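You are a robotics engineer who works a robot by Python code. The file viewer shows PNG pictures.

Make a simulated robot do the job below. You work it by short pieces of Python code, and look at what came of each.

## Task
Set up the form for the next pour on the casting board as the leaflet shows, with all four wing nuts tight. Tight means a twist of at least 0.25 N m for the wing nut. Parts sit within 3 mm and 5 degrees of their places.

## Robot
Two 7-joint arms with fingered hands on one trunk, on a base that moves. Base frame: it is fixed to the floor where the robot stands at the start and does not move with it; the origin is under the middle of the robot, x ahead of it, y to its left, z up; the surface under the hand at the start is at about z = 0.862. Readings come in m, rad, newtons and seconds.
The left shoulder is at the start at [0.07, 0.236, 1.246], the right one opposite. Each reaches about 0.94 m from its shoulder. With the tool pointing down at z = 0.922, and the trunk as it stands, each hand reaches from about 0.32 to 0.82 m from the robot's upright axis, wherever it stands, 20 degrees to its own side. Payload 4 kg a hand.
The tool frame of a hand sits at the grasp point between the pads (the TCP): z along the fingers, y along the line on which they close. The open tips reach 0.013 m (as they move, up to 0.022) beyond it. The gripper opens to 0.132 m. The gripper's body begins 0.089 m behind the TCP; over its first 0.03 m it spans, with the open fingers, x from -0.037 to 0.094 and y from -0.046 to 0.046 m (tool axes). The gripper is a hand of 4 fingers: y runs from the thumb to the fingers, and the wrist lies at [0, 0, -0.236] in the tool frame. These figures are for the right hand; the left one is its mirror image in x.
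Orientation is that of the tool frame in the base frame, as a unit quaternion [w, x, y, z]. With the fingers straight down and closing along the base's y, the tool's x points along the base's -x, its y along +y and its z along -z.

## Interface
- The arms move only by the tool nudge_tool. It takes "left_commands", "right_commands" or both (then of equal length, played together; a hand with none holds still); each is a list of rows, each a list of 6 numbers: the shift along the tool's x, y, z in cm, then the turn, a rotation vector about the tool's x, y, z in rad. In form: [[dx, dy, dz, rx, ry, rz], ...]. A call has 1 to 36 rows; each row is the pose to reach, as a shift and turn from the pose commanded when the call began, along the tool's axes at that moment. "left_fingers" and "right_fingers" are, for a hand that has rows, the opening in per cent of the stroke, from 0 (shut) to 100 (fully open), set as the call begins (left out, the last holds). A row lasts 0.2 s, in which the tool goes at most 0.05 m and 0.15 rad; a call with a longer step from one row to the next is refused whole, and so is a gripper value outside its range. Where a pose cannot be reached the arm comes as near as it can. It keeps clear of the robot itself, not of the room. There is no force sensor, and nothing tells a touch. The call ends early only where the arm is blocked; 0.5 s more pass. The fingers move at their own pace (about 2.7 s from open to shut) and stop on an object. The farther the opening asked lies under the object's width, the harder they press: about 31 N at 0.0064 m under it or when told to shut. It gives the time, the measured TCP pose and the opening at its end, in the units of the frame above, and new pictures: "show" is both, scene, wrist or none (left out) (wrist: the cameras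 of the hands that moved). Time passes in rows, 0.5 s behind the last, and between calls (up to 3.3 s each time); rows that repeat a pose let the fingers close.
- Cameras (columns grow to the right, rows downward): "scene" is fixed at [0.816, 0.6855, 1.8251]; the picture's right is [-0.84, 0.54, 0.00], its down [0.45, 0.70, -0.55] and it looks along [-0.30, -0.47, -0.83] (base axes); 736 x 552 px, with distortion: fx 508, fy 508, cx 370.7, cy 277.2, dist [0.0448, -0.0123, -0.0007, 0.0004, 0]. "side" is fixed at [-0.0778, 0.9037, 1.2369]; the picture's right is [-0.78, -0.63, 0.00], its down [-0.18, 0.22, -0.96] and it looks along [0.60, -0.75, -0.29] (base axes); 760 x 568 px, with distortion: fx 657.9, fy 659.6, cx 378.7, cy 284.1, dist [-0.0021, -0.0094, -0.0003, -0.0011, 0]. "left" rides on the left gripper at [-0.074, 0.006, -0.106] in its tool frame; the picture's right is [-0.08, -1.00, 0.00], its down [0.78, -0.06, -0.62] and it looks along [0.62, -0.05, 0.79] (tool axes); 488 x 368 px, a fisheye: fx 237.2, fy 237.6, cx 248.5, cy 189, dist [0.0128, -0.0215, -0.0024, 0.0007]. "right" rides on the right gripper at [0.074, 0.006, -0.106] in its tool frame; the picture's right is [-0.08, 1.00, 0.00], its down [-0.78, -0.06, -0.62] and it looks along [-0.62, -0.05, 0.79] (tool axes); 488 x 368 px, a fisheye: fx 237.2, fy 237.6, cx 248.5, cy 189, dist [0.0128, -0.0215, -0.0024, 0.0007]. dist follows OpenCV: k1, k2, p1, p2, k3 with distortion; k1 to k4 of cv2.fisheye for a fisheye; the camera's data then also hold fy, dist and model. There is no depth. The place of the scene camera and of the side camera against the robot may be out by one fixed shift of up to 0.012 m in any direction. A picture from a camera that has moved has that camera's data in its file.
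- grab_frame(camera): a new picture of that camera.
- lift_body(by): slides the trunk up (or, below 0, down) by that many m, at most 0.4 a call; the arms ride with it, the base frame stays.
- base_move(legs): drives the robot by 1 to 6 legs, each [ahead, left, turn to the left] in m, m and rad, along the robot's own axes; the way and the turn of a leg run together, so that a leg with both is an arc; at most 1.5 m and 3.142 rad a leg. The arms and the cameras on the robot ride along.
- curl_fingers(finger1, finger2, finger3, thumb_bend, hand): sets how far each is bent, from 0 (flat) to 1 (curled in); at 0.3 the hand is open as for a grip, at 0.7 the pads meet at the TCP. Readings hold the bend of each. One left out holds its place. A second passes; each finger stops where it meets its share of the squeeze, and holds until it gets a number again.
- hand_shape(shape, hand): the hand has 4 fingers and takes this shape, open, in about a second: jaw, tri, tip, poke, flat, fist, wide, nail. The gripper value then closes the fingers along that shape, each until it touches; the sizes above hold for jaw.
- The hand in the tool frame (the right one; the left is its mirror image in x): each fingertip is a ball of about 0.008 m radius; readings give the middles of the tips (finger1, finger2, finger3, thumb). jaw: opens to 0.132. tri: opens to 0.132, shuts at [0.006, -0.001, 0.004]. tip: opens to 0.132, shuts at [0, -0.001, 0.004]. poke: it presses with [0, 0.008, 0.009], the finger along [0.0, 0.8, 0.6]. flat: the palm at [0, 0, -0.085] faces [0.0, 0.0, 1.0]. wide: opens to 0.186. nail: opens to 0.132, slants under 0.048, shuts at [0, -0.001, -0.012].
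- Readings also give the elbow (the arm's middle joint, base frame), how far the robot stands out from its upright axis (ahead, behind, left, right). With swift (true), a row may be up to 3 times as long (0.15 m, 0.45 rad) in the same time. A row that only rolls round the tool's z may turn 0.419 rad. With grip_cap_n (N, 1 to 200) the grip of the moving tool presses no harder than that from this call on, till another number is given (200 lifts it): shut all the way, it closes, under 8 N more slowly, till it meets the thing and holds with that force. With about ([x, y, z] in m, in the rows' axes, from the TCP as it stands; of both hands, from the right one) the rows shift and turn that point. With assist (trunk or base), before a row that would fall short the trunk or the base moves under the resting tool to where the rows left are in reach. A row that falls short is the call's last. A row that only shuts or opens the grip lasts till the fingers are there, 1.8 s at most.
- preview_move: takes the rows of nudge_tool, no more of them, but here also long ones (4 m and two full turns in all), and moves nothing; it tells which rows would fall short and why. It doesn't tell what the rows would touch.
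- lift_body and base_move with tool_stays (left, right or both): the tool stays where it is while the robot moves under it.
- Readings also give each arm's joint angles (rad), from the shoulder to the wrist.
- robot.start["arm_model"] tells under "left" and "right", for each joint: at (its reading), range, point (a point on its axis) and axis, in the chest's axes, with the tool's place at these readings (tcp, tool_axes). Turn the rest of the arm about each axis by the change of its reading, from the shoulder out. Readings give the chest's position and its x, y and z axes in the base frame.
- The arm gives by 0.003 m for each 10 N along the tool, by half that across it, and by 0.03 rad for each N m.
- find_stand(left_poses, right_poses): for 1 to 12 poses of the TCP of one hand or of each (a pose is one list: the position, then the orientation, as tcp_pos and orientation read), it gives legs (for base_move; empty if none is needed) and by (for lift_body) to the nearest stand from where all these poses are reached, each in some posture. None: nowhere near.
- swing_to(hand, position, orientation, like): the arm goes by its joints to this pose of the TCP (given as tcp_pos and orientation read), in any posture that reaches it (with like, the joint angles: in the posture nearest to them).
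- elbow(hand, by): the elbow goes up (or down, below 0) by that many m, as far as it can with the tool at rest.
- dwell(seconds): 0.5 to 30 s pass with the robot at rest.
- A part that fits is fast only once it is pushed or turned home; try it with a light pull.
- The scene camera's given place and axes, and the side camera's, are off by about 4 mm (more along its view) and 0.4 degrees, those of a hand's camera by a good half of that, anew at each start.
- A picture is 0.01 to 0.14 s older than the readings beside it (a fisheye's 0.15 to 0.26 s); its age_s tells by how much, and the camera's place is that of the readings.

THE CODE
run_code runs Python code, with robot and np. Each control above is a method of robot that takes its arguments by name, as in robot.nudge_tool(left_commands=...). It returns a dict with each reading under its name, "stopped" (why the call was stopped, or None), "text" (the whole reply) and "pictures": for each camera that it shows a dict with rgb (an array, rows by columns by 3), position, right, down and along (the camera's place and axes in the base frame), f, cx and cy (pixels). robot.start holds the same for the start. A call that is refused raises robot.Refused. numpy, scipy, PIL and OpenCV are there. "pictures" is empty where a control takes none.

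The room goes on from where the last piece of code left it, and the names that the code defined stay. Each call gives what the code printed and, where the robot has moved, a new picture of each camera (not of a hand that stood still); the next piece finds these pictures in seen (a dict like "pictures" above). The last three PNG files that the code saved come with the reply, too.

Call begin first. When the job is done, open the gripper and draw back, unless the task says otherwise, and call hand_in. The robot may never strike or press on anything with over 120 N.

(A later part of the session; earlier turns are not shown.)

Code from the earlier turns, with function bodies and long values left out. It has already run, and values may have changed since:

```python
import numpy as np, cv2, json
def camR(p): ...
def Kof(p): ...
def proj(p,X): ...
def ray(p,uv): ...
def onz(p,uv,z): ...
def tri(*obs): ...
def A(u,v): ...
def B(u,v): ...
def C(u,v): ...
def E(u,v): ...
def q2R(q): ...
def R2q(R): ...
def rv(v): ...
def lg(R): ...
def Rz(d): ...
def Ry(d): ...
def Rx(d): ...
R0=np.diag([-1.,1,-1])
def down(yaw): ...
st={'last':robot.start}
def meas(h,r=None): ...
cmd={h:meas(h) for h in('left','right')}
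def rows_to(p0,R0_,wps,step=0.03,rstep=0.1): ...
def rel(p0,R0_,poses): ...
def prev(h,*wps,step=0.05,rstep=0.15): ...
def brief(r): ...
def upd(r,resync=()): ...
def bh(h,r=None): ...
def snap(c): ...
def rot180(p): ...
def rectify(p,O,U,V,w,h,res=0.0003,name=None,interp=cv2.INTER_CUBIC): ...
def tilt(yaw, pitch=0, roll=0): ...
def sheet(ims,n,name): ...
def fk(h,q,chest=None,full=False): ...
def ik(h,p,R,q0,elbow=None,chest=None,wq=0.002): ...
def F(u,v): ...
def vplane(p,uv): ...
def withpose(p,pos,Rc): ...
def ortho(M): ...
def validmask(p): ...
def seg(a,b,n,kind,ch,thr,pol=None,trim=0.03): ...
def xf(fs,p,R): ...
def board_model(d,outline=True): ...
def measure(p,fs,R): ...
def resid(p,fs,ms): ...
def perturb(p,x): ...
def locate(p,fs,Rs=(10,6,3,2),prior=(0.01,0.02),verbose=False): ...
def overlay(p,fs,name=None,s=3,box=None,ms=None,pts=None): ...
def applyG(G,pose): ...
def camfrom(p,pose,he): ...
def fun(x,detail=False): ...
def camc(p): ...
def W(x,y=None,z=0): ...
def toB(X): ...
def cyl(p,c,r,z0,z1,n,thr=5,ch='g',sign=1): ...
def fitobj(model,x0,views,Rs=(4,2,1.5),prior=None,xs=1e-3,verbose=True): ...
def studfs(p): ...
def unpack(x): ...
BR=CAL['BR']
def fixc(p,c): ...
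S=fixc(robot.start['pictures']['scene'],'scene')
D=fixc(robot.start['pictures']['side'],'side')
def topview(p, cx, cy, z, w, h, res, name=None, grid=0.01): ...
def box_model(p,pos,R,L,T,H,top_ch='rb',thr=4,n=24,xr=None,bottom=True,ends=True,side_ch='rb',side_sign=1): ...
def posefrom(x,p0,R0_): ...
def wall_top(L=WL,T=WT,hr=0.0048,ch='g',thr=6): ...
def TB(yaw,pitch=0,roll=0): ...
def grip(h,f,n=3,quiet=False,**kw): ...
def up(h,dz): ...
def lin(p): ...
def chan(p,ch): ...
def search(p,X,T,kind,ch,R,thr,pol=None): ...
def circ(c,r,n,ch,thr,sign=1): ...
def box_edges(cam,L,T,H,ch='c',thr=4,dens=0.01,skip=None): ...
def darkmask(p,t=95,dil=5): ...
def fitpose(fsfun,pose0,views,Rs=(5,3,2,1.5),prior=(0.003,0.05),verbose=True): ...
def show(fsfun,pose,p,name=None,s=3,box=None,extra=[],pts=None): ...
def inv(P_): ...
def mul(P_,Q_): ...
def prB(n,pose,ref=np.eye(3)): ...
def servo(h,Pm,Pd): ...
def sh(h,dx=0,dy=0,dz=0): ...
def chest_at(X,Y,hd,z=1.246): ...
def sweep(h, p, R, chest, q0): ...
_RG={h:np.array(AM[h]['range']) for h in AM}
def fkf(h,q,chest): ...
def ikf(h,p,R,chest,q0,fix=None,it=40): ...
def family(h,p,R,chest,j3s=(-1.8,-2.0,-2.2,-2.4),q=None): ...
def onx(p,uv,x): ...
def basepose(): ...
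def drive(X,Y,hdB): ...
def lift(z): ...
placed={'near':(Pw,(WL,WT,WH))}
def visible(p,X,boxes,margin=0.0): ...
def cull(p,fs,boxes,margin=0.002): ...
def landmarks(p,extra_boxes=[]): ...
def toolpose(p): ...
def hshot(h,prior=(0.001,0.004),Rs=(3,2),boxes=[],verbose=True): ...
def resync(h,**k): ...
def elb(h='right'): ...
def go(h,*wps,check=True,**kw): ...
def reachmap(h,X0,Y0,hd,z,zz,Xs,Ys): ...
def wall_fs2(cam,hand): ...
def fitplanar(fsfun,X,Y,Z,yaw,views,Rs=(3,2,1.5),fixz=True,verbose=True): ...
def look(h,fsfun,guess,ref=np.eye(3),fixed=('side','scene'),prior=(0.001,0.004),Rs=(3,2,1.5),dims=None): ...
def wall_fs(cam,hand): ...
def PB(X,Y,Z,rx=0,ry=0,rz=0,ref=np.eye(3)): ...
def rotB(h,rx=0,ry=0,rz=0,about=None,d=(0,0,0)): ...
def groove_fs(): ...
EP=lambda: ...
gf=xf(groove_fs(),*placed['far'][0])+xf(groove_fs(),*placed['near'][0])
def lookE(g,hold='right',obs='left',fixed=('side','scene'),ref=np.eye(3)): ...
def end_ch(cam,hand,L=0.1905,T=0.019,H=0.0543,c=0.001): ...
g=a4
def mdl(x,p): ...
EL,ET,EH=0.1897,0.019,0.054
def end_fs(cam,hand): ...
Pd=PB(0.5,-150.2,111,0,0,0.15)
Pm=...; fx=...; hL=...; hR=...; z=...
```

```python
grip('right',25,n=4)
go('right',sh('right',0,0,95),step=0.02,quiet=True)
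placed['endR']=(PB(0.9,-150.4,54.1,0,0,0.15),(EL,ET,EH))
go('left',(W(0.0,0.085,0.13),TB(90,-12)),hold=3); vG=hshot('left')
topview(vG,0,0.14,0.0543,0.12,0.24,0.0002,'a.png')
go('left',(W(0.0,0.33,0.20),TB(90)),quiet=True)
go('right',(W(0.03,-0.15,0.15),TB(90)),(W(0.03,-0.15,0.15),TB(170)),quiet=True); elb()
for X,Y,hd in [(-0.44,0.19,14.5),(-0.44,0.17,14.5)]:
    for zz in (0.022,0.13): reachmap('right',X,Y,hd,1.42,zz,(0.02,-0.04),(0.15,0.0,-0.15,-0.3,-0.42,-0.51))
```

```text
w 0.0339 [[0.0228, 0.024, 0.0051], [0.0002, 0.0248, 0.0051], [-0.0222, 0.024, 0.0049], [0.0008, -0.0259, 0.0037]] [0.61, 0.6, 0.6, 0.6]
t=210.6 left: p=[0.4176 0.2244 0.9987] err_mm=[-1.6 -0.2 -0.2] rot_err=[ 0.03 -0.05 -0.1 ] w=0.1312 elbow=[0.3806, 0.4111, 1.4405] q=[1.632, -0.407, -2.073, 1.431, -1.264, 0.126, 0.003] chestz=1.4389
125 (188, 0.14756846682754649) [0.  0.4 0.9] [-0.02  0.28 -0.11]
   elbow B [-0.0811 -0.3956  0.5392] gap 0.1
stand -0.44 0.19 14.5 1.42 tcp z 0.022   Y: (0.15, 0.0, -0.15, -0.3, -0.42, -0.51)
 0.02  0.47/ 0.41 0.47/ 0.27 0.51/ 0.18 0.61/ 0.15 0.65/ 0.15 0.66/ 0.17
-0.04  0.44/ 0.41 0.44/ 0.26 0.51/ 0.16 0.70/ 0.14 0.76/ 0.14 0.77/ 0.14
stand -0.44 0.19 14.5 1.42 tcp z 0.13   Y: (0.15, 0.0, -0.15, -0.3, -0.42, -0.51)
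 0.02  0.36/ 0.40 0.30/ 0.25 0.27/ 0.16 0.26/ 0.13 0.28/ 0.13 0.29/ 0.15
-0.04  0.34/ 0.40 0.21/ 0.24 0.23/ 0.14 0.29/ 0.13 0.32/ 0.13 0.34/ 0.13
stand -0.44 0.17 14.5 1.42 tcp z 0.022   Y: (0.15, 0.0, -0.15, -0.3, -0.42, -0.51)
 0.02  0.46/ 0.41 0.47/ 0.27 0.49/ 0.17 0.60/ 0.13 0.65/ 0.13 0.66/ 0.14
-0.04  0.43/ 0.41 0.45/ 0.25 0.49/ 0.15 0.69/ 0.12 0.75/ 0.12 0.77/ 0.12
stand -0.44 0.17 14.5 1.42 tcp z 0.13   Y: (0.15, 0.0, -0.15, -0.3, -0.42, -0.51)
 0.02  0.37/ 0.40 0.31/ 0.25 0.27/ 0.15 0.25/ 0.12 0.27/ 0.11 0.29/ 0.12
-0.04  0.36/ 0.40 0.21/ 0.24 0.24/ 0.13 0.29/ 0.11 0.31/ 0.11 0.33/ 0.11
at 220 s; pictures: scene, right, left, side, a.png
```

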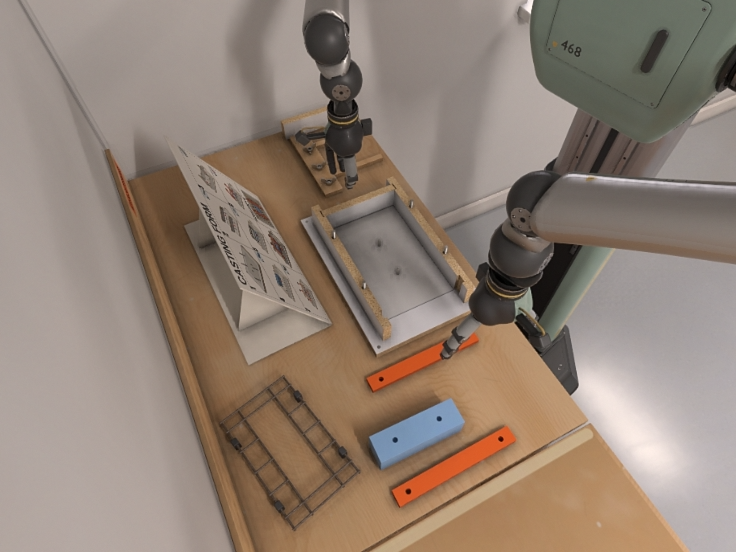

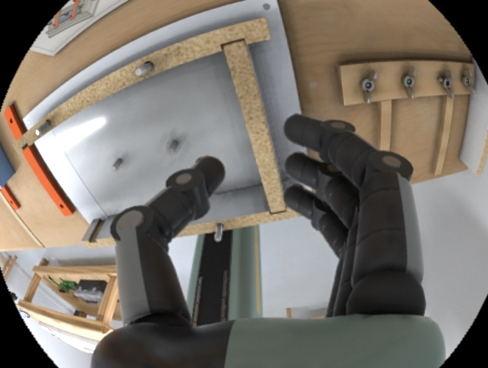

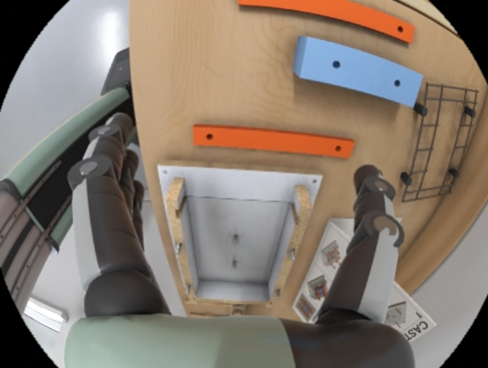

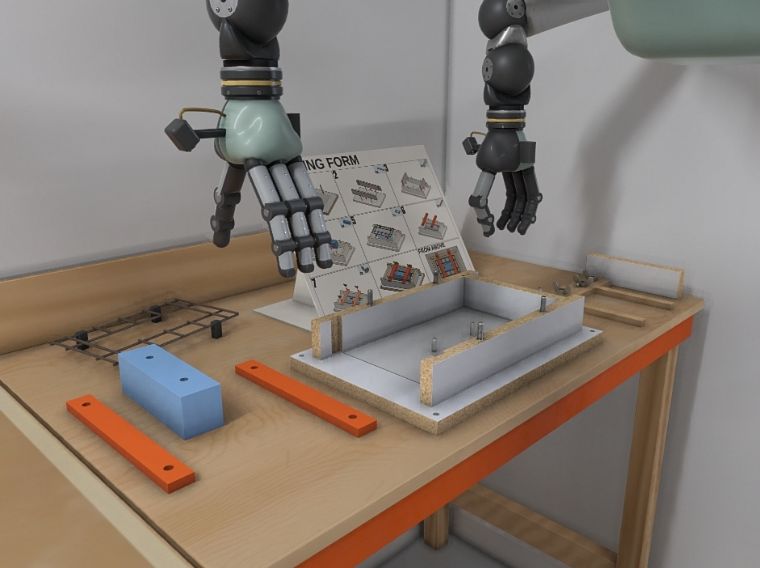

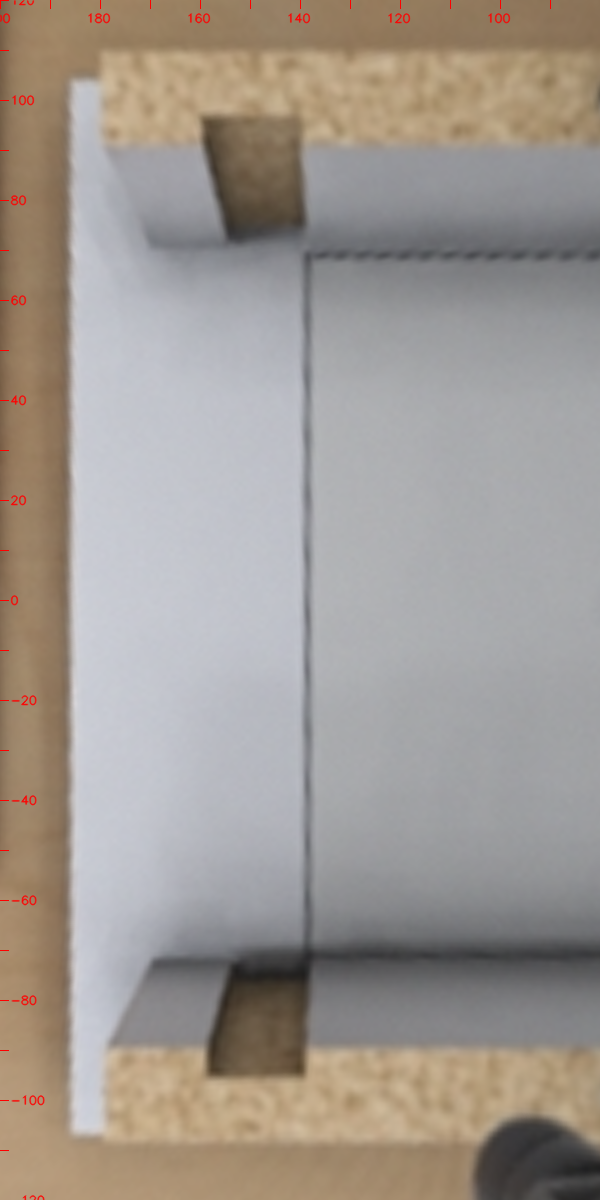

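```python
r=drive(-0.44,0.18,14.5)
go('right',(W(0.0,-0.10,0.15),TB(180)),f=23,hold=2); elb(); hl=resync('right')
go('right',(W(-0.02,-0.30,0.14),TB(180)),hold=2); elb(); v1=hshot('right')
go('right',(W(-0.04,-0.45,0.11),TB(180)),hold=2); elb()
p=snap('right'); p['mask']=darkmask(p); v2=camc(p)
for v in ([v1],[v2],[S,D]): PE=fitplanar(end_fs,-0.040,-0.508,0.0355,-0.5,v,Rs=(4,3,2)); prB('end1',PE)
PE=fitplanar(end_fs,-0.040,-0.508,0.0355,-0.5,[v2],Rs=(4,3,2)); show(end_fs,PE,v2,'a.png',s=3,box=(100,0,488,368))
```

```text
base B [-0.4417  0.1794] 15.009777350208354 None
t=222.8 right: p=[0.4013 0.0381 1.0175] err_mm=[ 0.2 -2.4 -1.4] rot_err=[ 0.11 -0.12 -0.46] w=0.0303 elbow=[0.2325, -0.1756, 1.4112] q=[1.333, 1.396, -1.696, 2.175, -1.288, -0.237, -2.135] chestz=1.438
   elbow B [-0.1467 -0.3315  0.5423] gap 0.164
126 (179, 0.12785310235020164) [-1.2 -3.8 -1.9] [ 0.25 -0.23 -0.44]
t=224.9 right: p=[ 0.3663 -0.1579  1.0127] err_mm=[ 4.6 -1.3  3.8] rot_err=[0.02 0.34 0.11] w=0.0304 elbow=[0.1133, -0.2045, 1.4447] q=[1.22, 1.775, -1.648, 1.909, -1.152, -0.07, -2.773] chestz=1.434
   elbow B [-0.2625 -0.3719  0.5758] gap 0.124
127 (159, 0.12908765341301748) [ 1.7 -0.   2.3] [0.2 0.  0.1]
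t=227.0 right: p=[ 0.3302 -0.3034  0.9811] err_mm=[3.1 0.5 2.2] rot_err=[0.01 0.23 0.11] w=0.0304 elbow=[0.1384, -0.2025, 1.4893] q=[0.353, 1.817, -1.22, 1.518, -0.724, 0.269, -3.011] chestz=1.434
   elbow B [-0.2377 -0.3675  0.6204] gap 0.128
fit [(74, 0.29)]
end1 [ -40.51 -506.58   35.5 ] rot(B) [ 0.   0.  -0.7]
fit [(48, 0.19)]
end1 [ -42.2  -509.34   35.5 ] rot(B) [ 0.    0.   -0.78]
fit [(74, 0.11), (62, 0.24)]
end1 [ -40.23 -509.25   35.5 ] rot(B) [ 0.    0.   -0.72]
fit [(48, 0.19)]
at 227 s; pictures: scene, right, left, side, a.png
```

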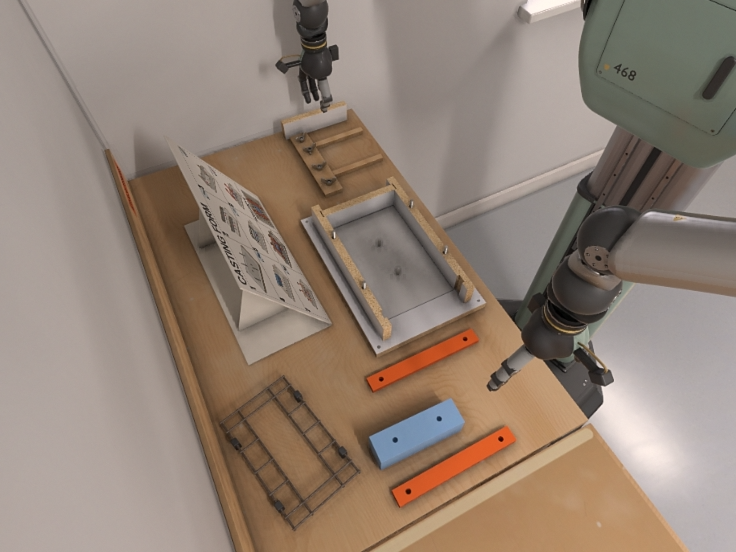

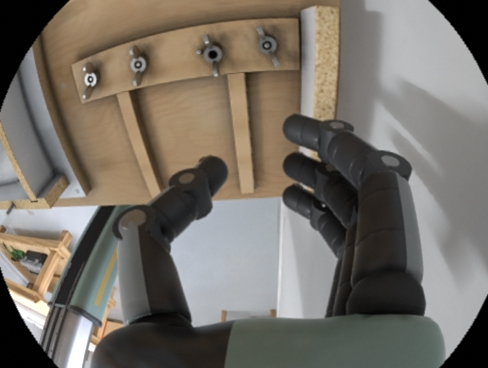

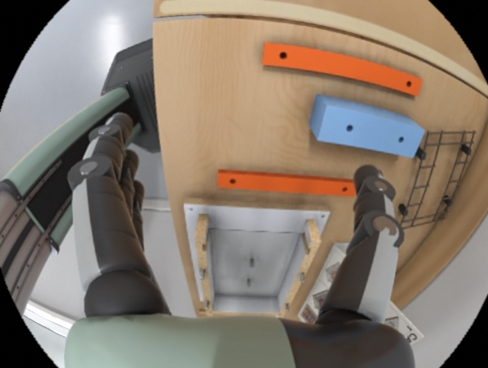

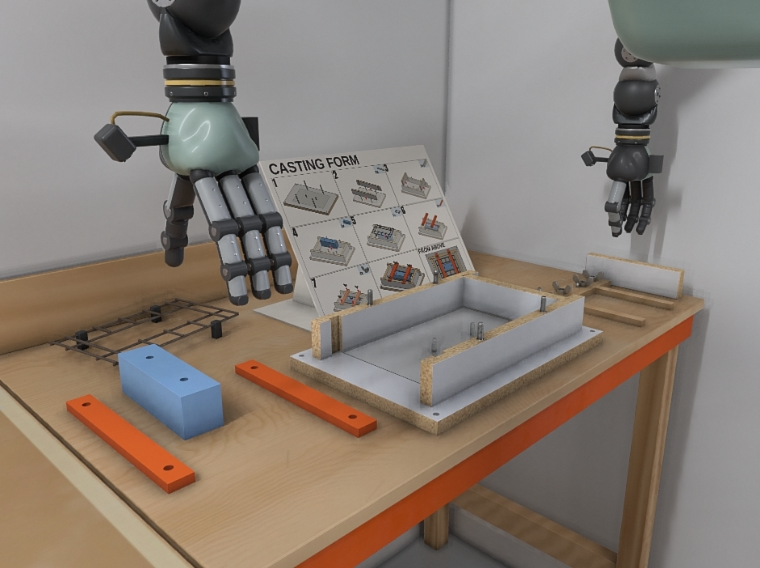

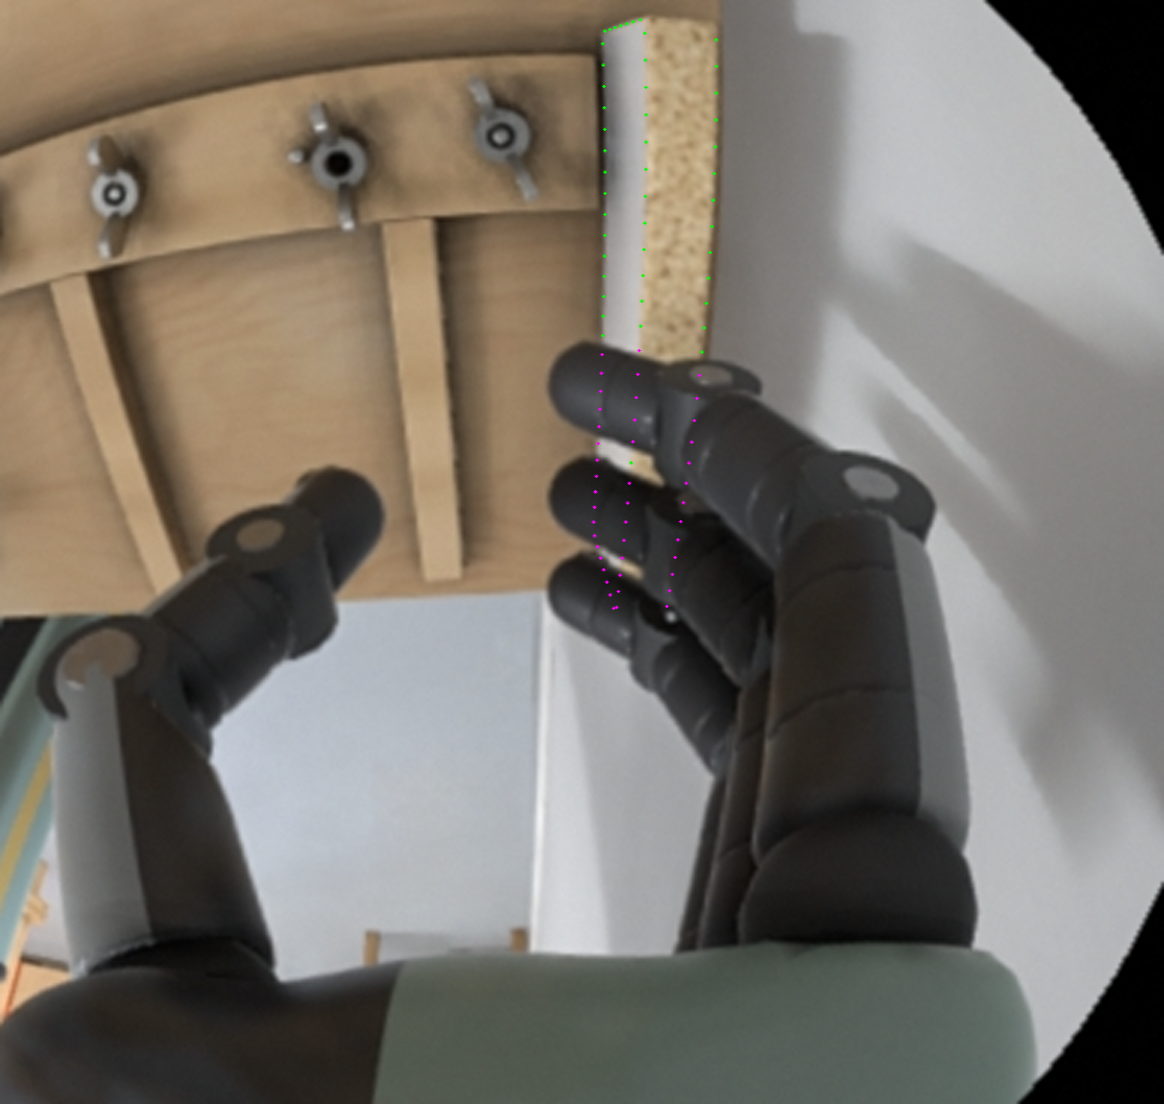

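```python
PE=PB(-41.5,-509.3,35.5,0,0,-0.75)
Rg=PE[1]@Rz(180)@R0; gp=PE[0]+[0,0,-0.0135]+Rg[:,1]*0.001
print(prev('right',(gp+[0,0,0.05],Rg),(gp,Rg))['text'])
ch=(np.array(st['last']['chest position']),np.array(st['last']['chest axes']).T)
for o in family('right',gp,Rg,ch,(-1.0,-1.2,-1.4,-1.6),q=np.array(st['last']['right_joint angles'])): print(np.round(o[0],2),o[1][3],o[1][4])
print('sill',toB(onz(S,(523,18),1.0)),toB(onz(S,(523,18),0.9)),toB(onz(S,(523,18),1.1)))
```

```text
every row is in reach
right fingertips at the last pose, as now bent (base frame): [[0.344, -0.389, 0.889], [0.321, -0.387, 0.889], [0.298, -0.385, 0.889], [0.326, -0.339, 0.89]]
sill [-0.7007 -0.4904  0.1311] [-0.8282 -0.6214  0.0311] [-0.5731 -0.3594  0.2311]
at 227 s; pictures: scene, side
```

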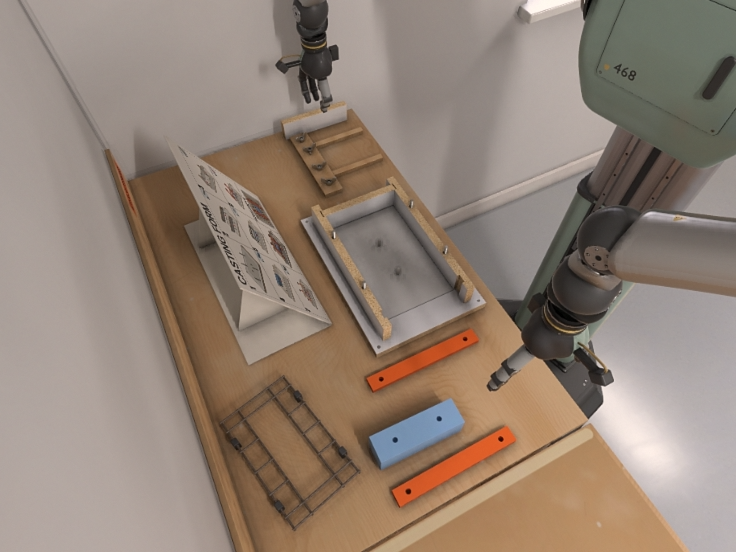

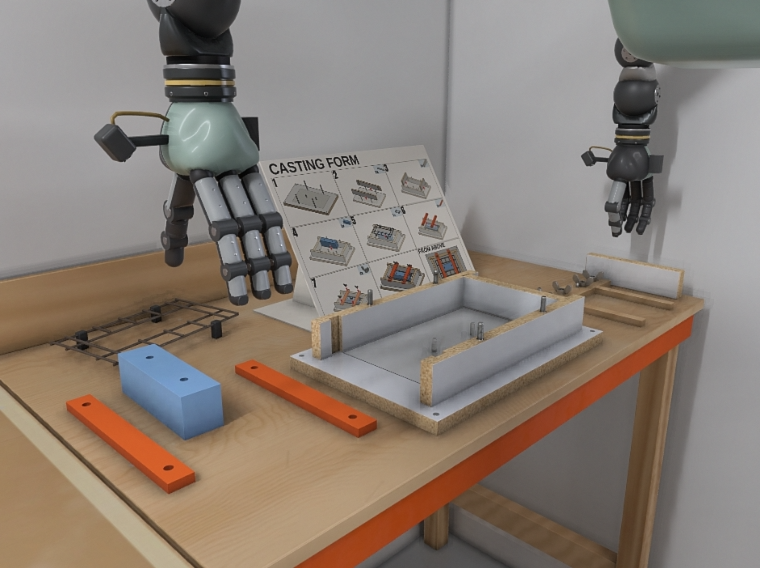

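```python
go('right',(gp+[0,0,0.045]+BR[:,1]*0.012,Rg),(gp+[0,0,0.04],Rg),step=0.01,hold=2); elb()
p=snap('right'); p['mask']=darkmask(p); v2=camc(p)
PE=fitplanar(end_fs,-0.0415,-0.5093,0.0355,-0.75,[v2],Rs=(5,3,2)); prB('end1',PE); show(end_fs,PE,v2,'a.png',s=3,box=(100,0,488,368))
print(toB(meas('right')[0]))
```

```text
t=229.9 right: p=[ 0.3227 -0.3641  0.9337] err_mm=[ 3.  -0.3  2.8] rot_err=[-0.23  0.01  0.29] w=0.0304 elbow=[0.1829, -0.195, 1.4509] q=[-0.384, 1.696, -0.724, 1.201, -0.508, 0.442, -3.011] chestz=1.4378
   elbow B [-0.1942 -0.3557  0.582 ] gap 0.14
fit [(46, 0.22)]
end1 [ -39.64 -507.89   35.5 ] rot(B) [ 0.    0.   -1.09]
[-0.0385 -0.5103  0.0648]
at 230 s; pictures: scene, right, side, a.png
```

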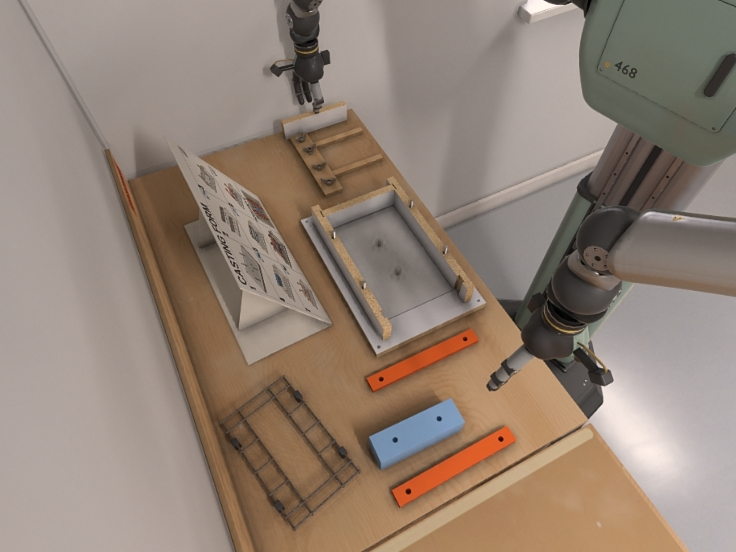

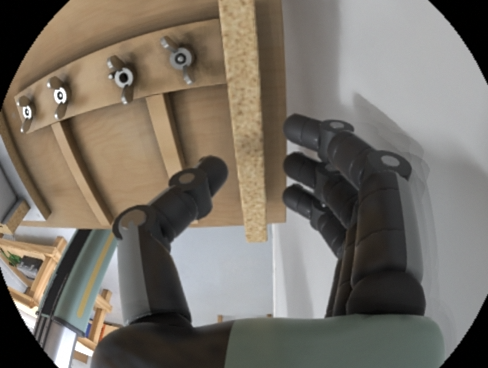

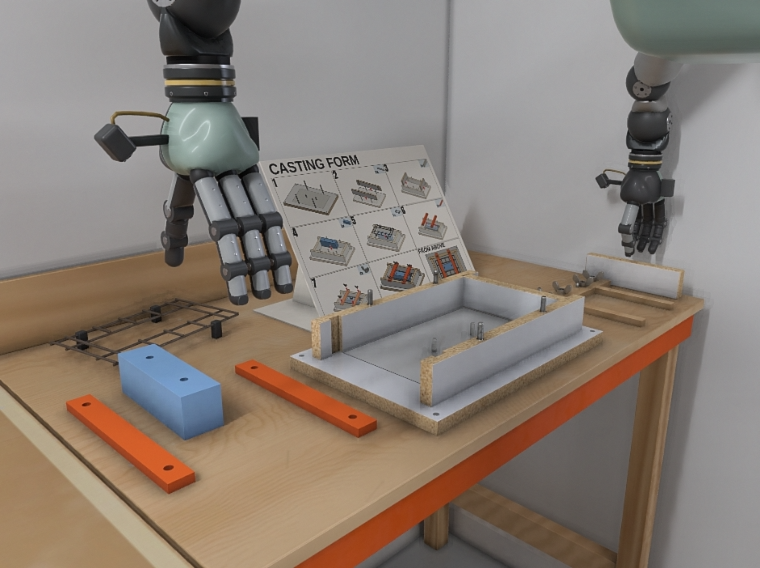

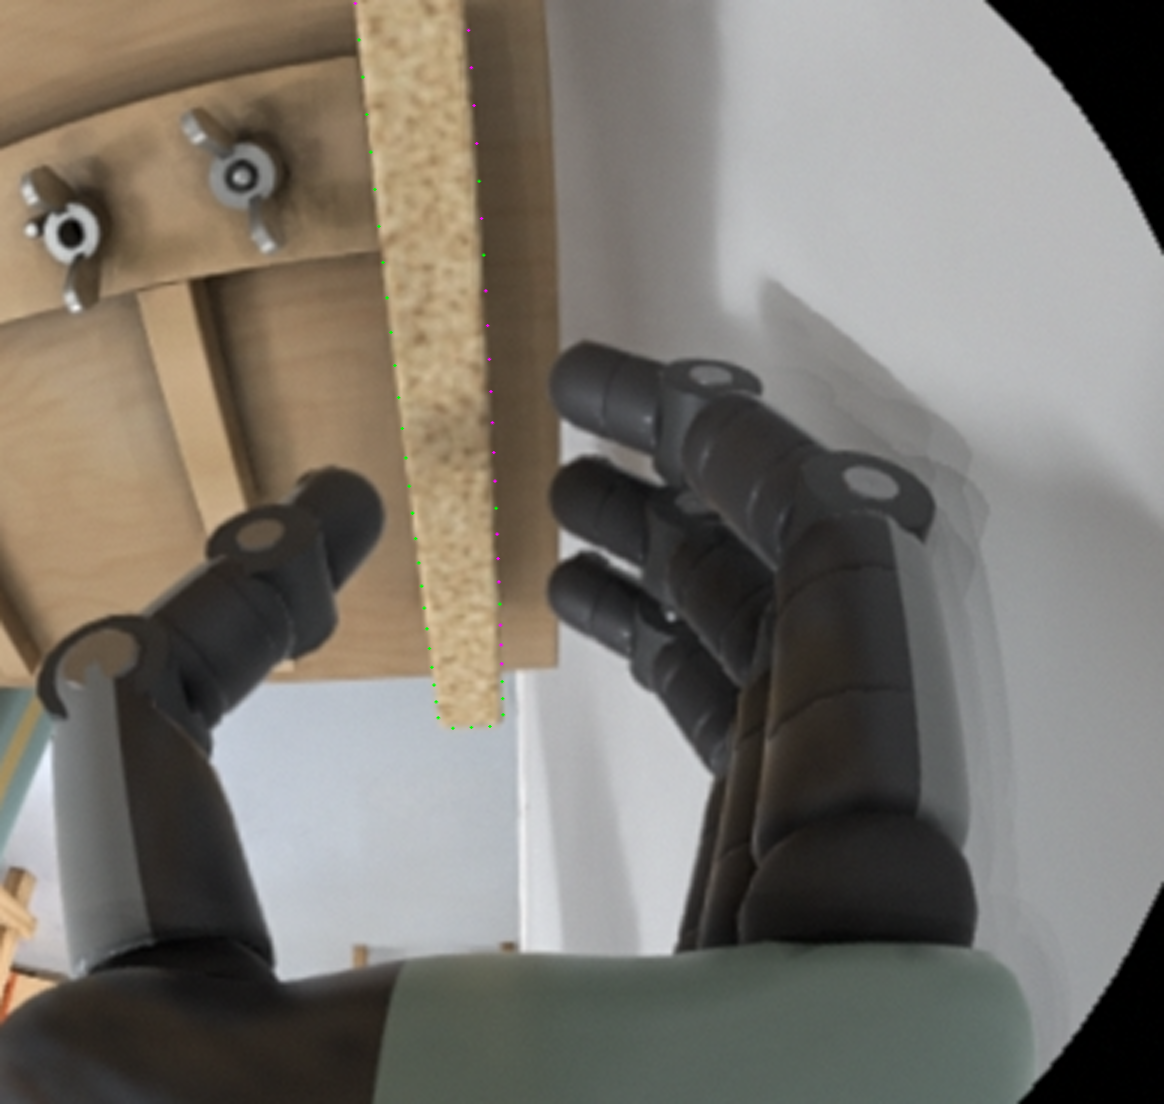

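```python
PE=PB(-42.5,-507.8,33.0,0,0,-1.05)
Rg=PE[1]@Rz(180)@R0; gp=PE[0]+[0,0,-0.0135]+Rg[:,1]*0.001
go('right',(gp+[0,0,0.028],Rg),(gp,Rg),step=0.008,hold=1)
p0=snap('right')
grip('right',18); grip('right',0,n=5,grip_cap_n=8); grip('right',0,n=4,grip_cap_n=200)
objE=mul(inv(cmd['right']),PE)
go('right',up('right',0.018),step=0.005,quiet=True)
go('right',sh('right',0,8,30),sh('right',0,40,85),step=0.012,hold=1); elb()
pa=snap('right')
sheet([cv2.resize(p['rgb'][:,90:400],None,fx=2.3,fy=2.3,interpolation=cv2.INTER_CUBIC) for p in (p0,pa)],2,'a.png')
```

```text
t=231.6 right: p=[ 0.3217 -0.362   0.8933] err_mm=[2.9 0.2 4.9] rot_err=[-0.11  0.12  0.13] w=0.0304 elbow=[0.1957, -0.1953, 1.4211] q=[-1.166, 1.679, -0.042, 1.126, -0.403, 0.454, -2.941] chestz=1.4343
w 0.0234 [[0.0233, 0.0201, 0.0046], [-0.0002, 0.0189, 0.0052], [-0.0227, 0.0188, 0.0048], [0.0003, -0.0221, 0.0043]] [0.63, 0.63, 0.63, 0.63]
w 0.0149 [[0.0231, 0.0144, 0.0047], [0.0006, 0.0149, 0.006], [-0.0228, 0.0151, 0.0046], [-0.0003, -0.0168, 0.0026]] [0.66, 0.66, 0.66, 0.65]
w 0.015 [[0.0231, 0.0144, 0.0047], [0.0005, 0.015, 0.0048], [-0.0228, 0.0151, 0.0046], [0.0, -0.0153, 0.003]] [0.66, 0.66, 0.66, 0.65]
t=241.1 right: p=[ 0.325  -0.321   0.9968] err_mm=[2.2 1.4 5.4] rot_err=[-0.11  0.12  0.13] w=0.015 elbow=[0.2225, -0.1641, 1.5427] q=[-0.482, 2.044, -0.922, 1.541, -0.122, 0.442, -2.644] chestz=1.4318
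   elbow B [-0.1578 -0.3211  0.6738] gap 0.175
at 241 s; pictures: scene, right, side, a.png
```

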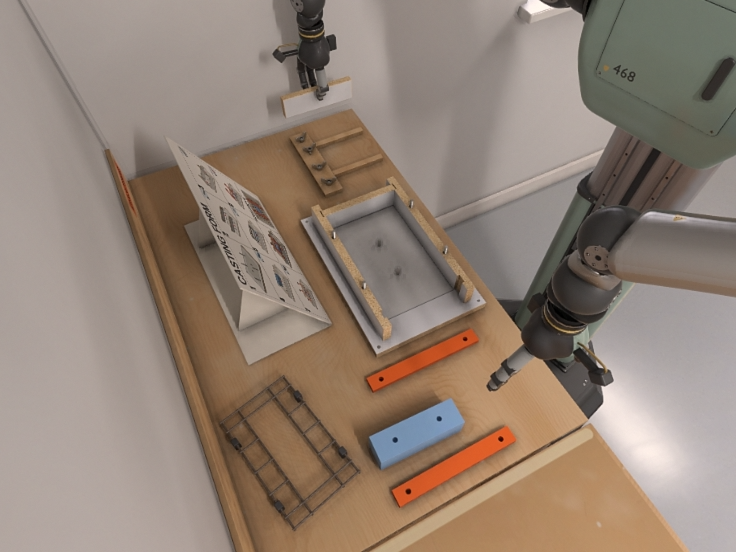

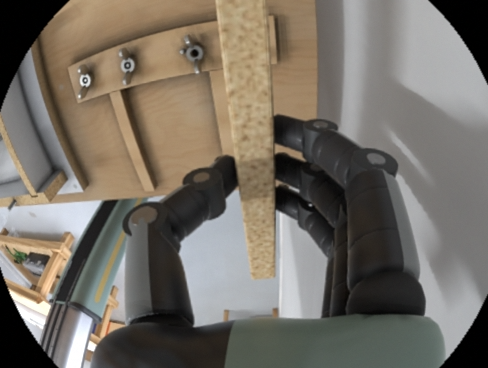

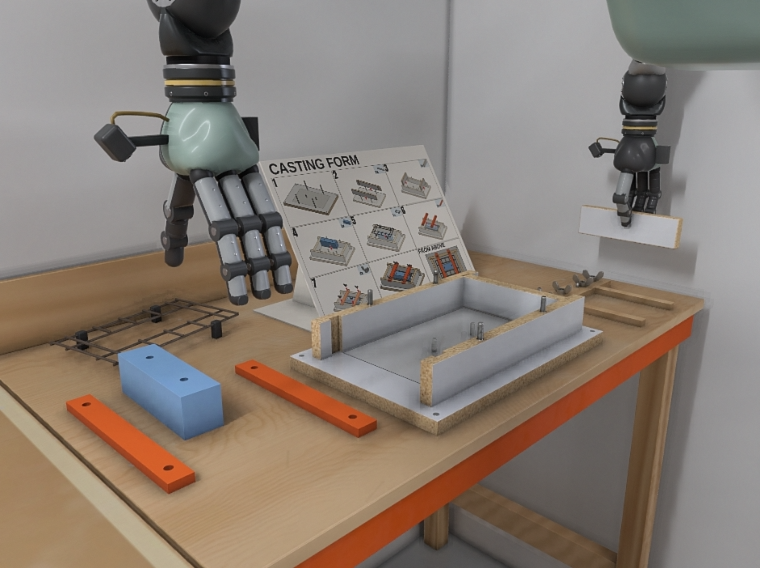

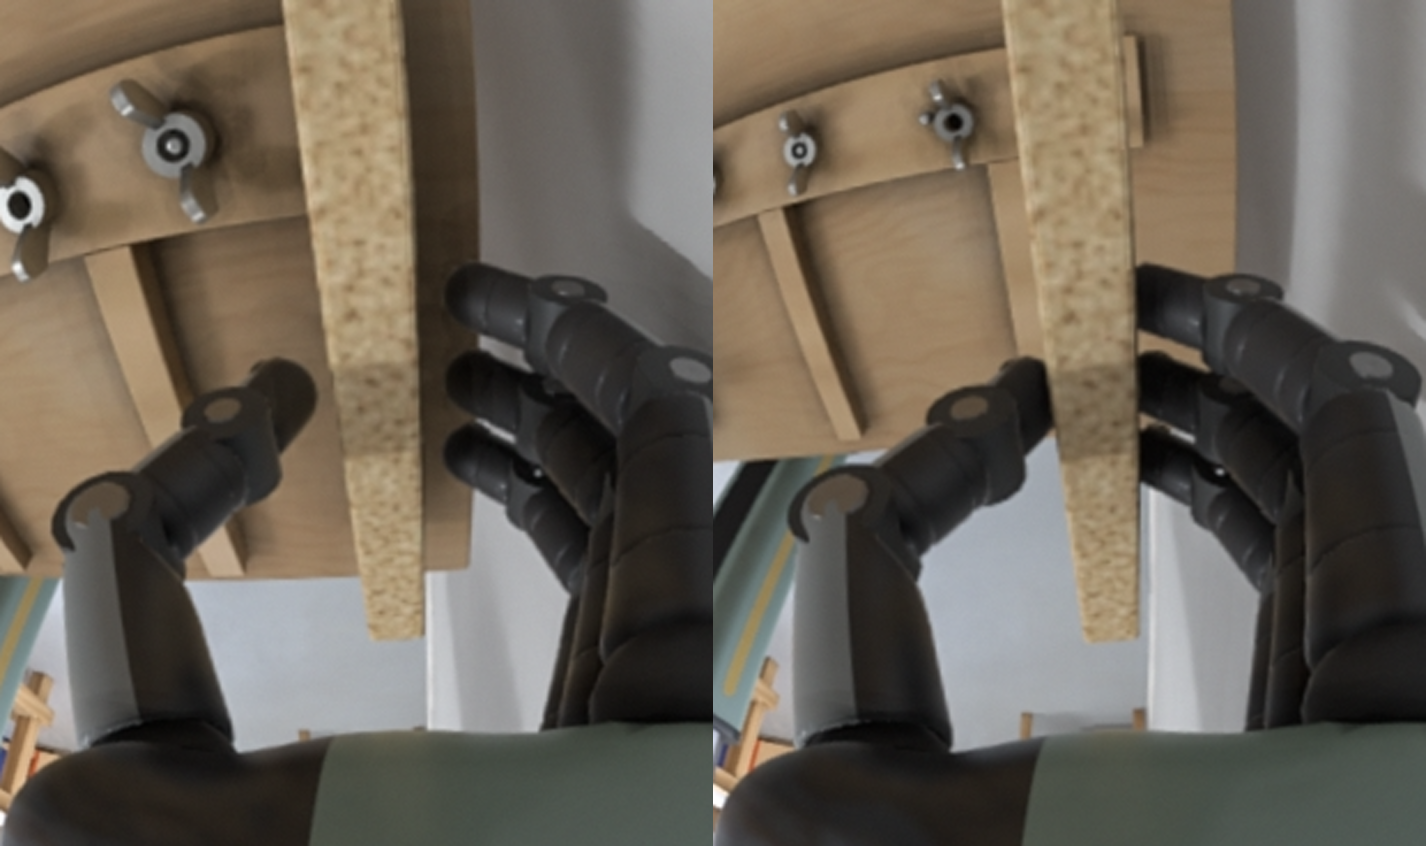

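```python
go('right',(W(-0.02,-0.38,0.135),cmd['right'][1]),step=0.02); elb()
print(prev('right',(W(0,-0.15,0.135),TB(180)),(W(0,0.15,0.135),TB(180)))['text'])
print(prev('right',(W(-0.02,-0.36,0.135),TB(90)),(W(0,-0.15,0.135),TB(90)),(W(0,0.15,0.135),TB(90)))['text'])
```

```text
t=242.7 right: p=[ 0.355  -0.2367  1.0084] err_mm=[ 1.1 -0.5  4.5] rot_err=[-0.11  0.12  0.13] w=0.015 elbow=[0.2366, -0.1447, 1.5732] q=[-0.466, 2.147, -0.796, 1.785, -0.216, 0.297, -2.536] chestz=1.4318
   elbow B [-0.1456 -0.3004  0.7043] gap 0.196
every row is in reach
right fingertips at the last pose, as now bent (base frame): [[0.446, 0.274, 1.002], [0.423, 0.276, 1.002], [0.4, 0.278, 1.002], [0.426, 0.307, 1.004]]
every row is in reach
right fingertips at the last pose, as now bent (base frame): [[0.407, 0.269, 1.002], [0.409, 0.292, 1.002], [0.411, 0.315, 1.002], [0.44, 0.289, 1.004]]
at 243 s; pictures: scene, right, side
```

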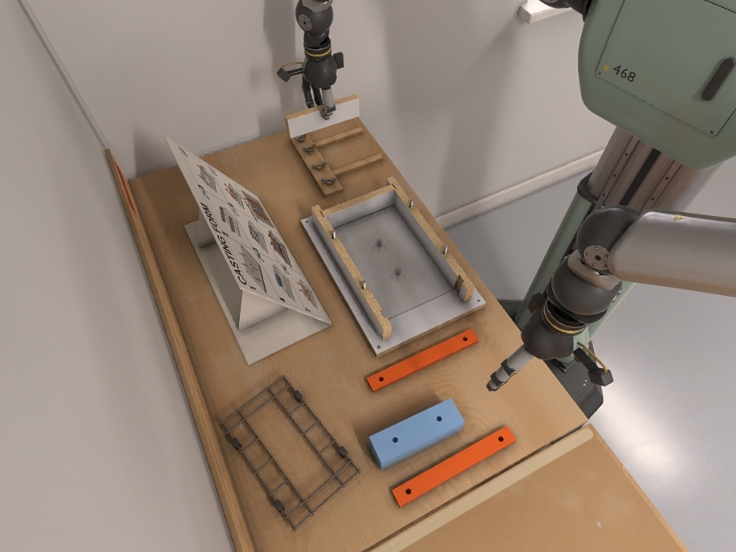

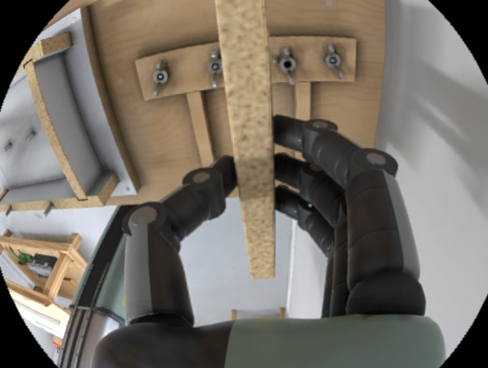

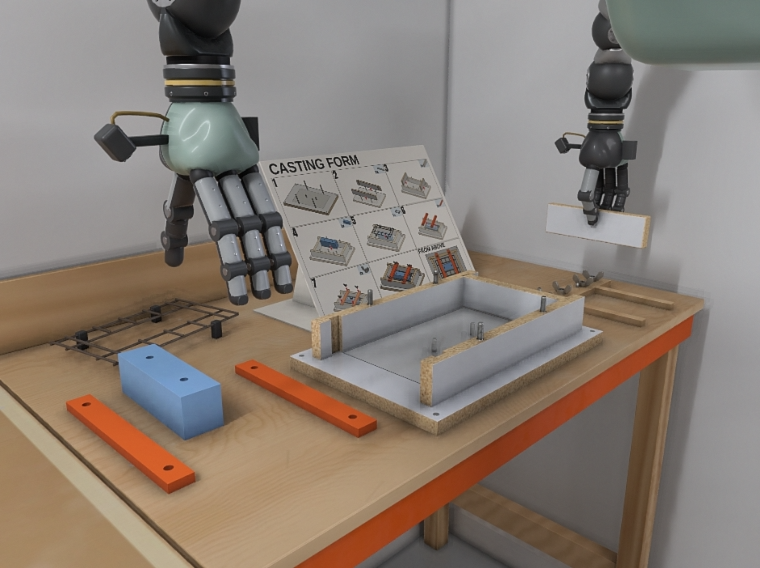

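```python
go('right',(W(0,-0.25,0.14),TB(180)),step=0.012); elb()
go('right',(W(0,-0.10,0.14),TB(180)),step=0.012); elb()
go('right',(W(0,0.149,0.135),TB(180)),step=0.02); elb()
go('right',(W(0,0.149,0.108),TB(180)),step=0.01,hold=2)
hR=resync('right',boxes=[(mul(cmd['right'],objE),(EL,ET,EH))]); bh('right')
go('left',(W(0.0,0.30,0.115),TB(90,12)),hold=3)
hL=resync('left',boxes=[(mul(cmd['right'],objE),(EL,ET,EH))]); bh('left')
g=mul(cmd['right'],objE); prB('guess',g)
g=fitpose(end_fs,g,[hL,hR],Rs=(6,4,3,2)); prB('first',g)
Pm,hL,hR,fx=lookE(g)
show(end_fs,Pm,hL,'a.png',s=5,box=(110,120,380,300),extra=gf)
sheet([show(end_fs,Pm,fx[0],None,s=6,box=(290,230,490,400),extra=gf),show(end_fs,Pm,fx[1],None,s=6,box=(330,220,530,350),extra=gf)],1,'c.png') if False else None
show(end_fs,Pm,fx[0],'b.png',s=6); show(end_fs,Pm,fx[1],'c.png',s=6)
```

```text
t=245.4 right: p=[ 0.3872 -0.1072  1.0122] err_mm=[0.7 1.6 3.3] rot_err=[-0.09  0.46  0.11] w=0.015 elbow=[0.2596, -0.1238, 1.5836] q=[-0.543, 2.206, -0.482, 2.04, -0.384, 0.103, -2.328] chestz=1.4323
   elbow B [-0.1248 -0.2773  0.7147] gap 0.219
t=248.5 right: p=[0.3998 0.0421 1.0125] err_mm=[-1.3  1.6  3.6] rot_err=[-0.09  0.46  0.11] w=0.0149 elbow=[0.3245, -0.0837, 1.5698] q=[-0.822, 2.306, 0.017, 2.224, -0.548, -0.075, -1.943] chestz=1.4345
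   elbow B [-0.0641 -0.2311  0.7009] gap 0.265
right hand would fall short: row 4, 5 (row 4: joint 1, 2 at its end (1 is at the shoulder); short by 0.036 m and 0.0 rad; another posture of the arm reaches the last pose; with assist the robot looks for a place from which the rows are in reach)
right fingertips at the last pose, as now bent (base frame): [[0.446, 0.273, 1.002], [0.423, 0.276, 1.002], [0.4, 0.278, 1.002], [0.425, 0.305, 1.004]]
Traceback (most recent call last):
  File "code65", line 4, in <module>
    go('right',(W(0,0.149,0.135),TB(180)),step=0.02); elb()
    ~~^^^^^^^^^^^^^^^^^^^^^^^^^^^^^^^^^^^^^^^^^^^^^^
  File "code37", line 10, in go
    if 'every row' not in t: print(t); raise RuntimeError('not in reach; nothing moved')
                                       ^^^^^^^^^^^^^^^^^^^^^^^^^^^^^^^^^^^^^^^^^^^^^^^^^
RuntimeError: not in reach; nothing moved
at 248 s; pictures: scene, right, side
```

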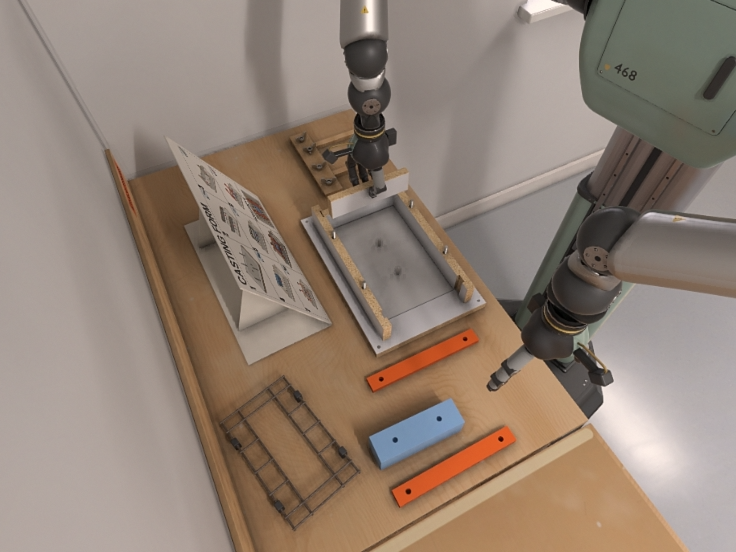

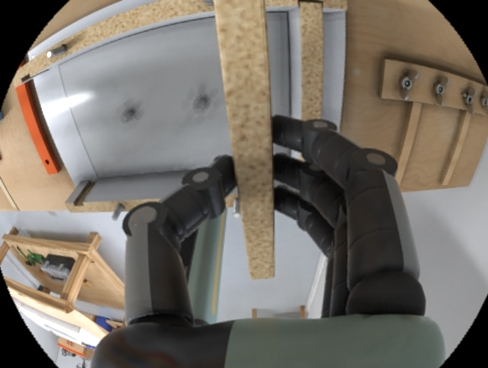

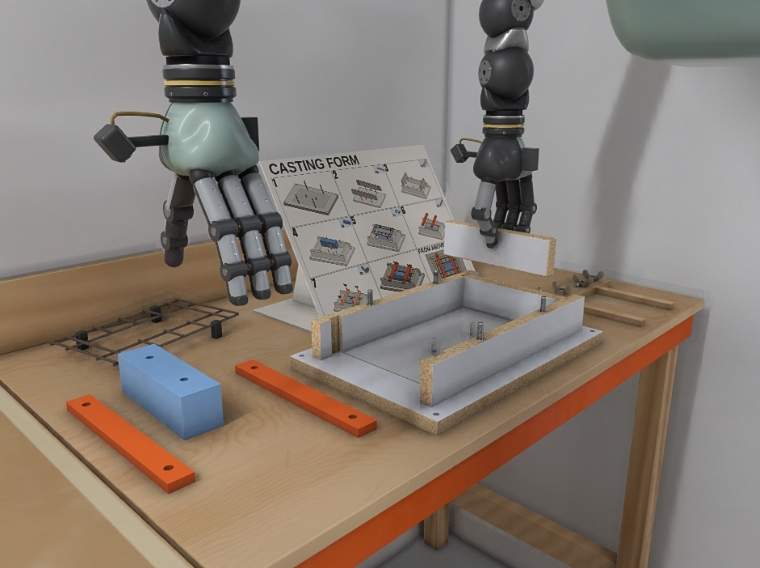

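```python
def chestnow(): return (np.array(st['last']['chest position']),ortho(np.array(st['last']['chest axes']).T))
def selfmotion(h,p,R,q,n=40,ds=0.12):
    ch=chestnow(); q,_,ok=ikf(h,p,R,ch,q); out=[]
    for sgn in(1,-1):
        qq=q.copy(); prevn=None; L=[]
        for i in range(n):
            pp,RR,pts,ax=fkf(h,qq,ch); J=np.vstack([np.cross(ax,pp-pts).T,0.3*ax.T]); nv=np.linalg.svd(J)[2][-1]
            if prevn is None: nv*=sgn*np.sign(nv[0])
            elif nv@prevn<0: nv=-nv
            prevn=nv; q2=qq+ds*nv
            if (q2<_RG[h][:,0]).any() or (q2>_RG[h][:,1]).any(): break
            qq,pts,ok=ikf(h,p,R,ch,q2); L.append((qq,pts[3]))
        out.append(L)
    return out[1][::-1]+[(q,fkf(h,q,ch)[2][3])]+out[0]
qn=np.array(st['last']['right_joint angles'])
for t,q0 in (((0,-0.10,0.14),qn),((0,-0.25,0.14),np.array([-0.543, 2.206, -0.482, 2.04, -0.384, 0.103, -2.328]))):
    print(t)
    for q,e in selfmotion('right',W(*t),TB(180),q0)[::3]: print('  ',np.round(q,2),np.round(e,3),'Y_B',round(toB(e)[1],3))
```

```text
(0, -0.1, 0.14)
   [-1.11  1.88  0.6   2.18 -1.05 -0.18 -2.08] [ 0.269 -0.163  1.465] Y_B -0.316
   [-0.95  2.    0.35  2.19 -0.9  -0.14 -2.04] [ 0.286 -0.147  1.5  ] Y_B -0.297
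   [-0.86  2.17  0.14  2.2  -0.7  -0.1  -1.99] [ 0.311 -0.115  1.541] Y_B -0.263
   [-0.84  2.37 -0.03  2.21 -0.46 -0.07 -1.92] [ 0.339 -0.068  1.576] Y_B -0.214
(0, -0.25, 0.14)
   [-0.85  2.53 -0.61  2.03  0.13  0.11 -2.13] [ 0.351 -0.037  1.596] Y_B -0.182
   [-0.71  2.37 -0.53  2.03 -0.13  0.11 -2.23] [ 0.31  -0.086  1.596] Y_B -0.234
   [-0.56  2.19 -0.47  2.03 -0.38  0.09 -2.33] [ 0.267 -0.129  1.579] Y_B -0.282
   [-0.4   2.02 -0.45  2.01 -0.62  0.05 -2.43] [ 0.225 -0.164  1.549] Y_B -0.321
   [-0.18  1.86 -0.5   2.   -0.83  0.   -2.51] [ 0.192 -0.188  1.512] Y_B -0.347
   [ 0.08  1.76 -0.65  1.98 -0.97 -0.04 -2.56] [ 0.172 -0.198  1.482] Y_B -0.36
   [ 0.35  1.71 -0.86  1.98 -1.05 -0.07 -2.58] [ 0.162 -0.202  1.465] Y_B -0.365
   [ 0.62  1.69 -1.09  1.97 -1.1  -0.09 -2.6 ] [ 0.155 -0.204  1.453] Y_B -0.368
   [ 0.89  1.68 -1.33  1.97 -1.14 -0.1  -2.61] [ 0.151 -0.206  1.444] Y_B -0.369
   [ 1.15  1.67 -1.57  1.96 -1.17 -0.12 -2.62] [ 0.147 -0.206  1.435] Y_B -0.37
   [ 1.42  1.68 -1.81  1.96 -1.2  -0.13 -2.63] [ 0.144 -0.207  1.427] Y_B -0.371
   [ 1.69  1.69 -2.05  1.95 -1.24 -0.15 -2.64] [ 0.14  -0.207  1.418] Y_B -0.372
   [ 1.96  1.71 -2.28  1.95 -1.29 -0.17 -2.66] [ 0.136 -0.206  1.405] Y_B -0.372
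   [ 2.23  1.76 -2.49  1.94 -1.36 -0.2  -2.67] [ 0.13  -0.205  1.386] Y_B -0.371
at 248 s; pictures: none, as the robot has not moved
```

```python
go('right',(W(0,-0.25,0.15),TB(180)),step=0.02); elb()
for i in range(5):
    ez=st['last']['right_elbow'][2]
    if st['last']['right_joint angles'][0]>1.3: break
    r=upd(robot.elbow(hand='right',by=float(-min(0.05,ez-1.415)))); bh('right'); print(r['stopped'])
```

```text
t=250.5 right: p=[ 0.3882 -0.1095  1.022 ] err_mm=[ 1.7 -0.7  3.1] rot_err=[0.13 0.34 0.11] w=0.0149 elbow=[0.2459, -0.1335, 1.5884] q=[-0.469, 2.169, -0.485, 2.042, -0.461, 0.112, -2.356] chestz=1.4343
   elbow B [-0.1375 -0.2883  0.7195] gap 0.208
t=251.7 right: p=[ 0.389  -0.107   1.0225] err_mm=[2.5 1.8 3.6] rot_err=[0.02 0.34 0.11] w=0.0149 elbow=[0.1927, -0.1784, 1.5331] q=[-0.192, 1.93, -0.497, 2.025, -0.803, 0.045, -2.475] chestz=1.4326
None
t=253.0 right: p=[ 0.3886 -0.1074  1.0222] err_mm=[2.1 1.4 3.3] rot_err=[0.02 0.34 0.11] w=0.0149 elbow=[0.164, -0.1981, 1.4864] q=[0.18, 1.765, -0.702, 2.0, -1.025, -0.03, -2.555] chestz=1.4363
None
t=255.2 right: p=[ 0.3899 -0.1083  1.0241] err_mm=[3.4 0.5 5.2] rot_err=[0.01 0.11 0.11] w=0.0153 elbow=[0.1409, -0.2048, 1.4393] q=[0.93, 1.7, -1.297, 1.995, -1.208, -0.079, -2.595] chestz=1.4276
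None
t=257.0 right: p=[ 0.387  -0.1079  1.023 ] err_mm=[0.5 0.9 4.1] rot_err=[-0.1   0.35  0.11] w=0.0153 elbow=[0.1358, -0.2089, 1.4208] q=[1.237, 1.705, -1.531, 2.005, -1.293, -0.08, -2.599] chestz=1.4124
None
t=257.6 right: p=[ 0.3881 -0.1092  1.0242] err_mm=[ 1.6 -0.4  5.3] rot_err=[0.13 0.22 0.11] w=0.0153 elbow=[0.1348, -0.2066, 1.4225] q=[1.237, 1.705, -1.529, 2.005, -1.293, -0.08, -2.599] chestz=1.4133
None
at 258 s; pictures: scene, right, side
```

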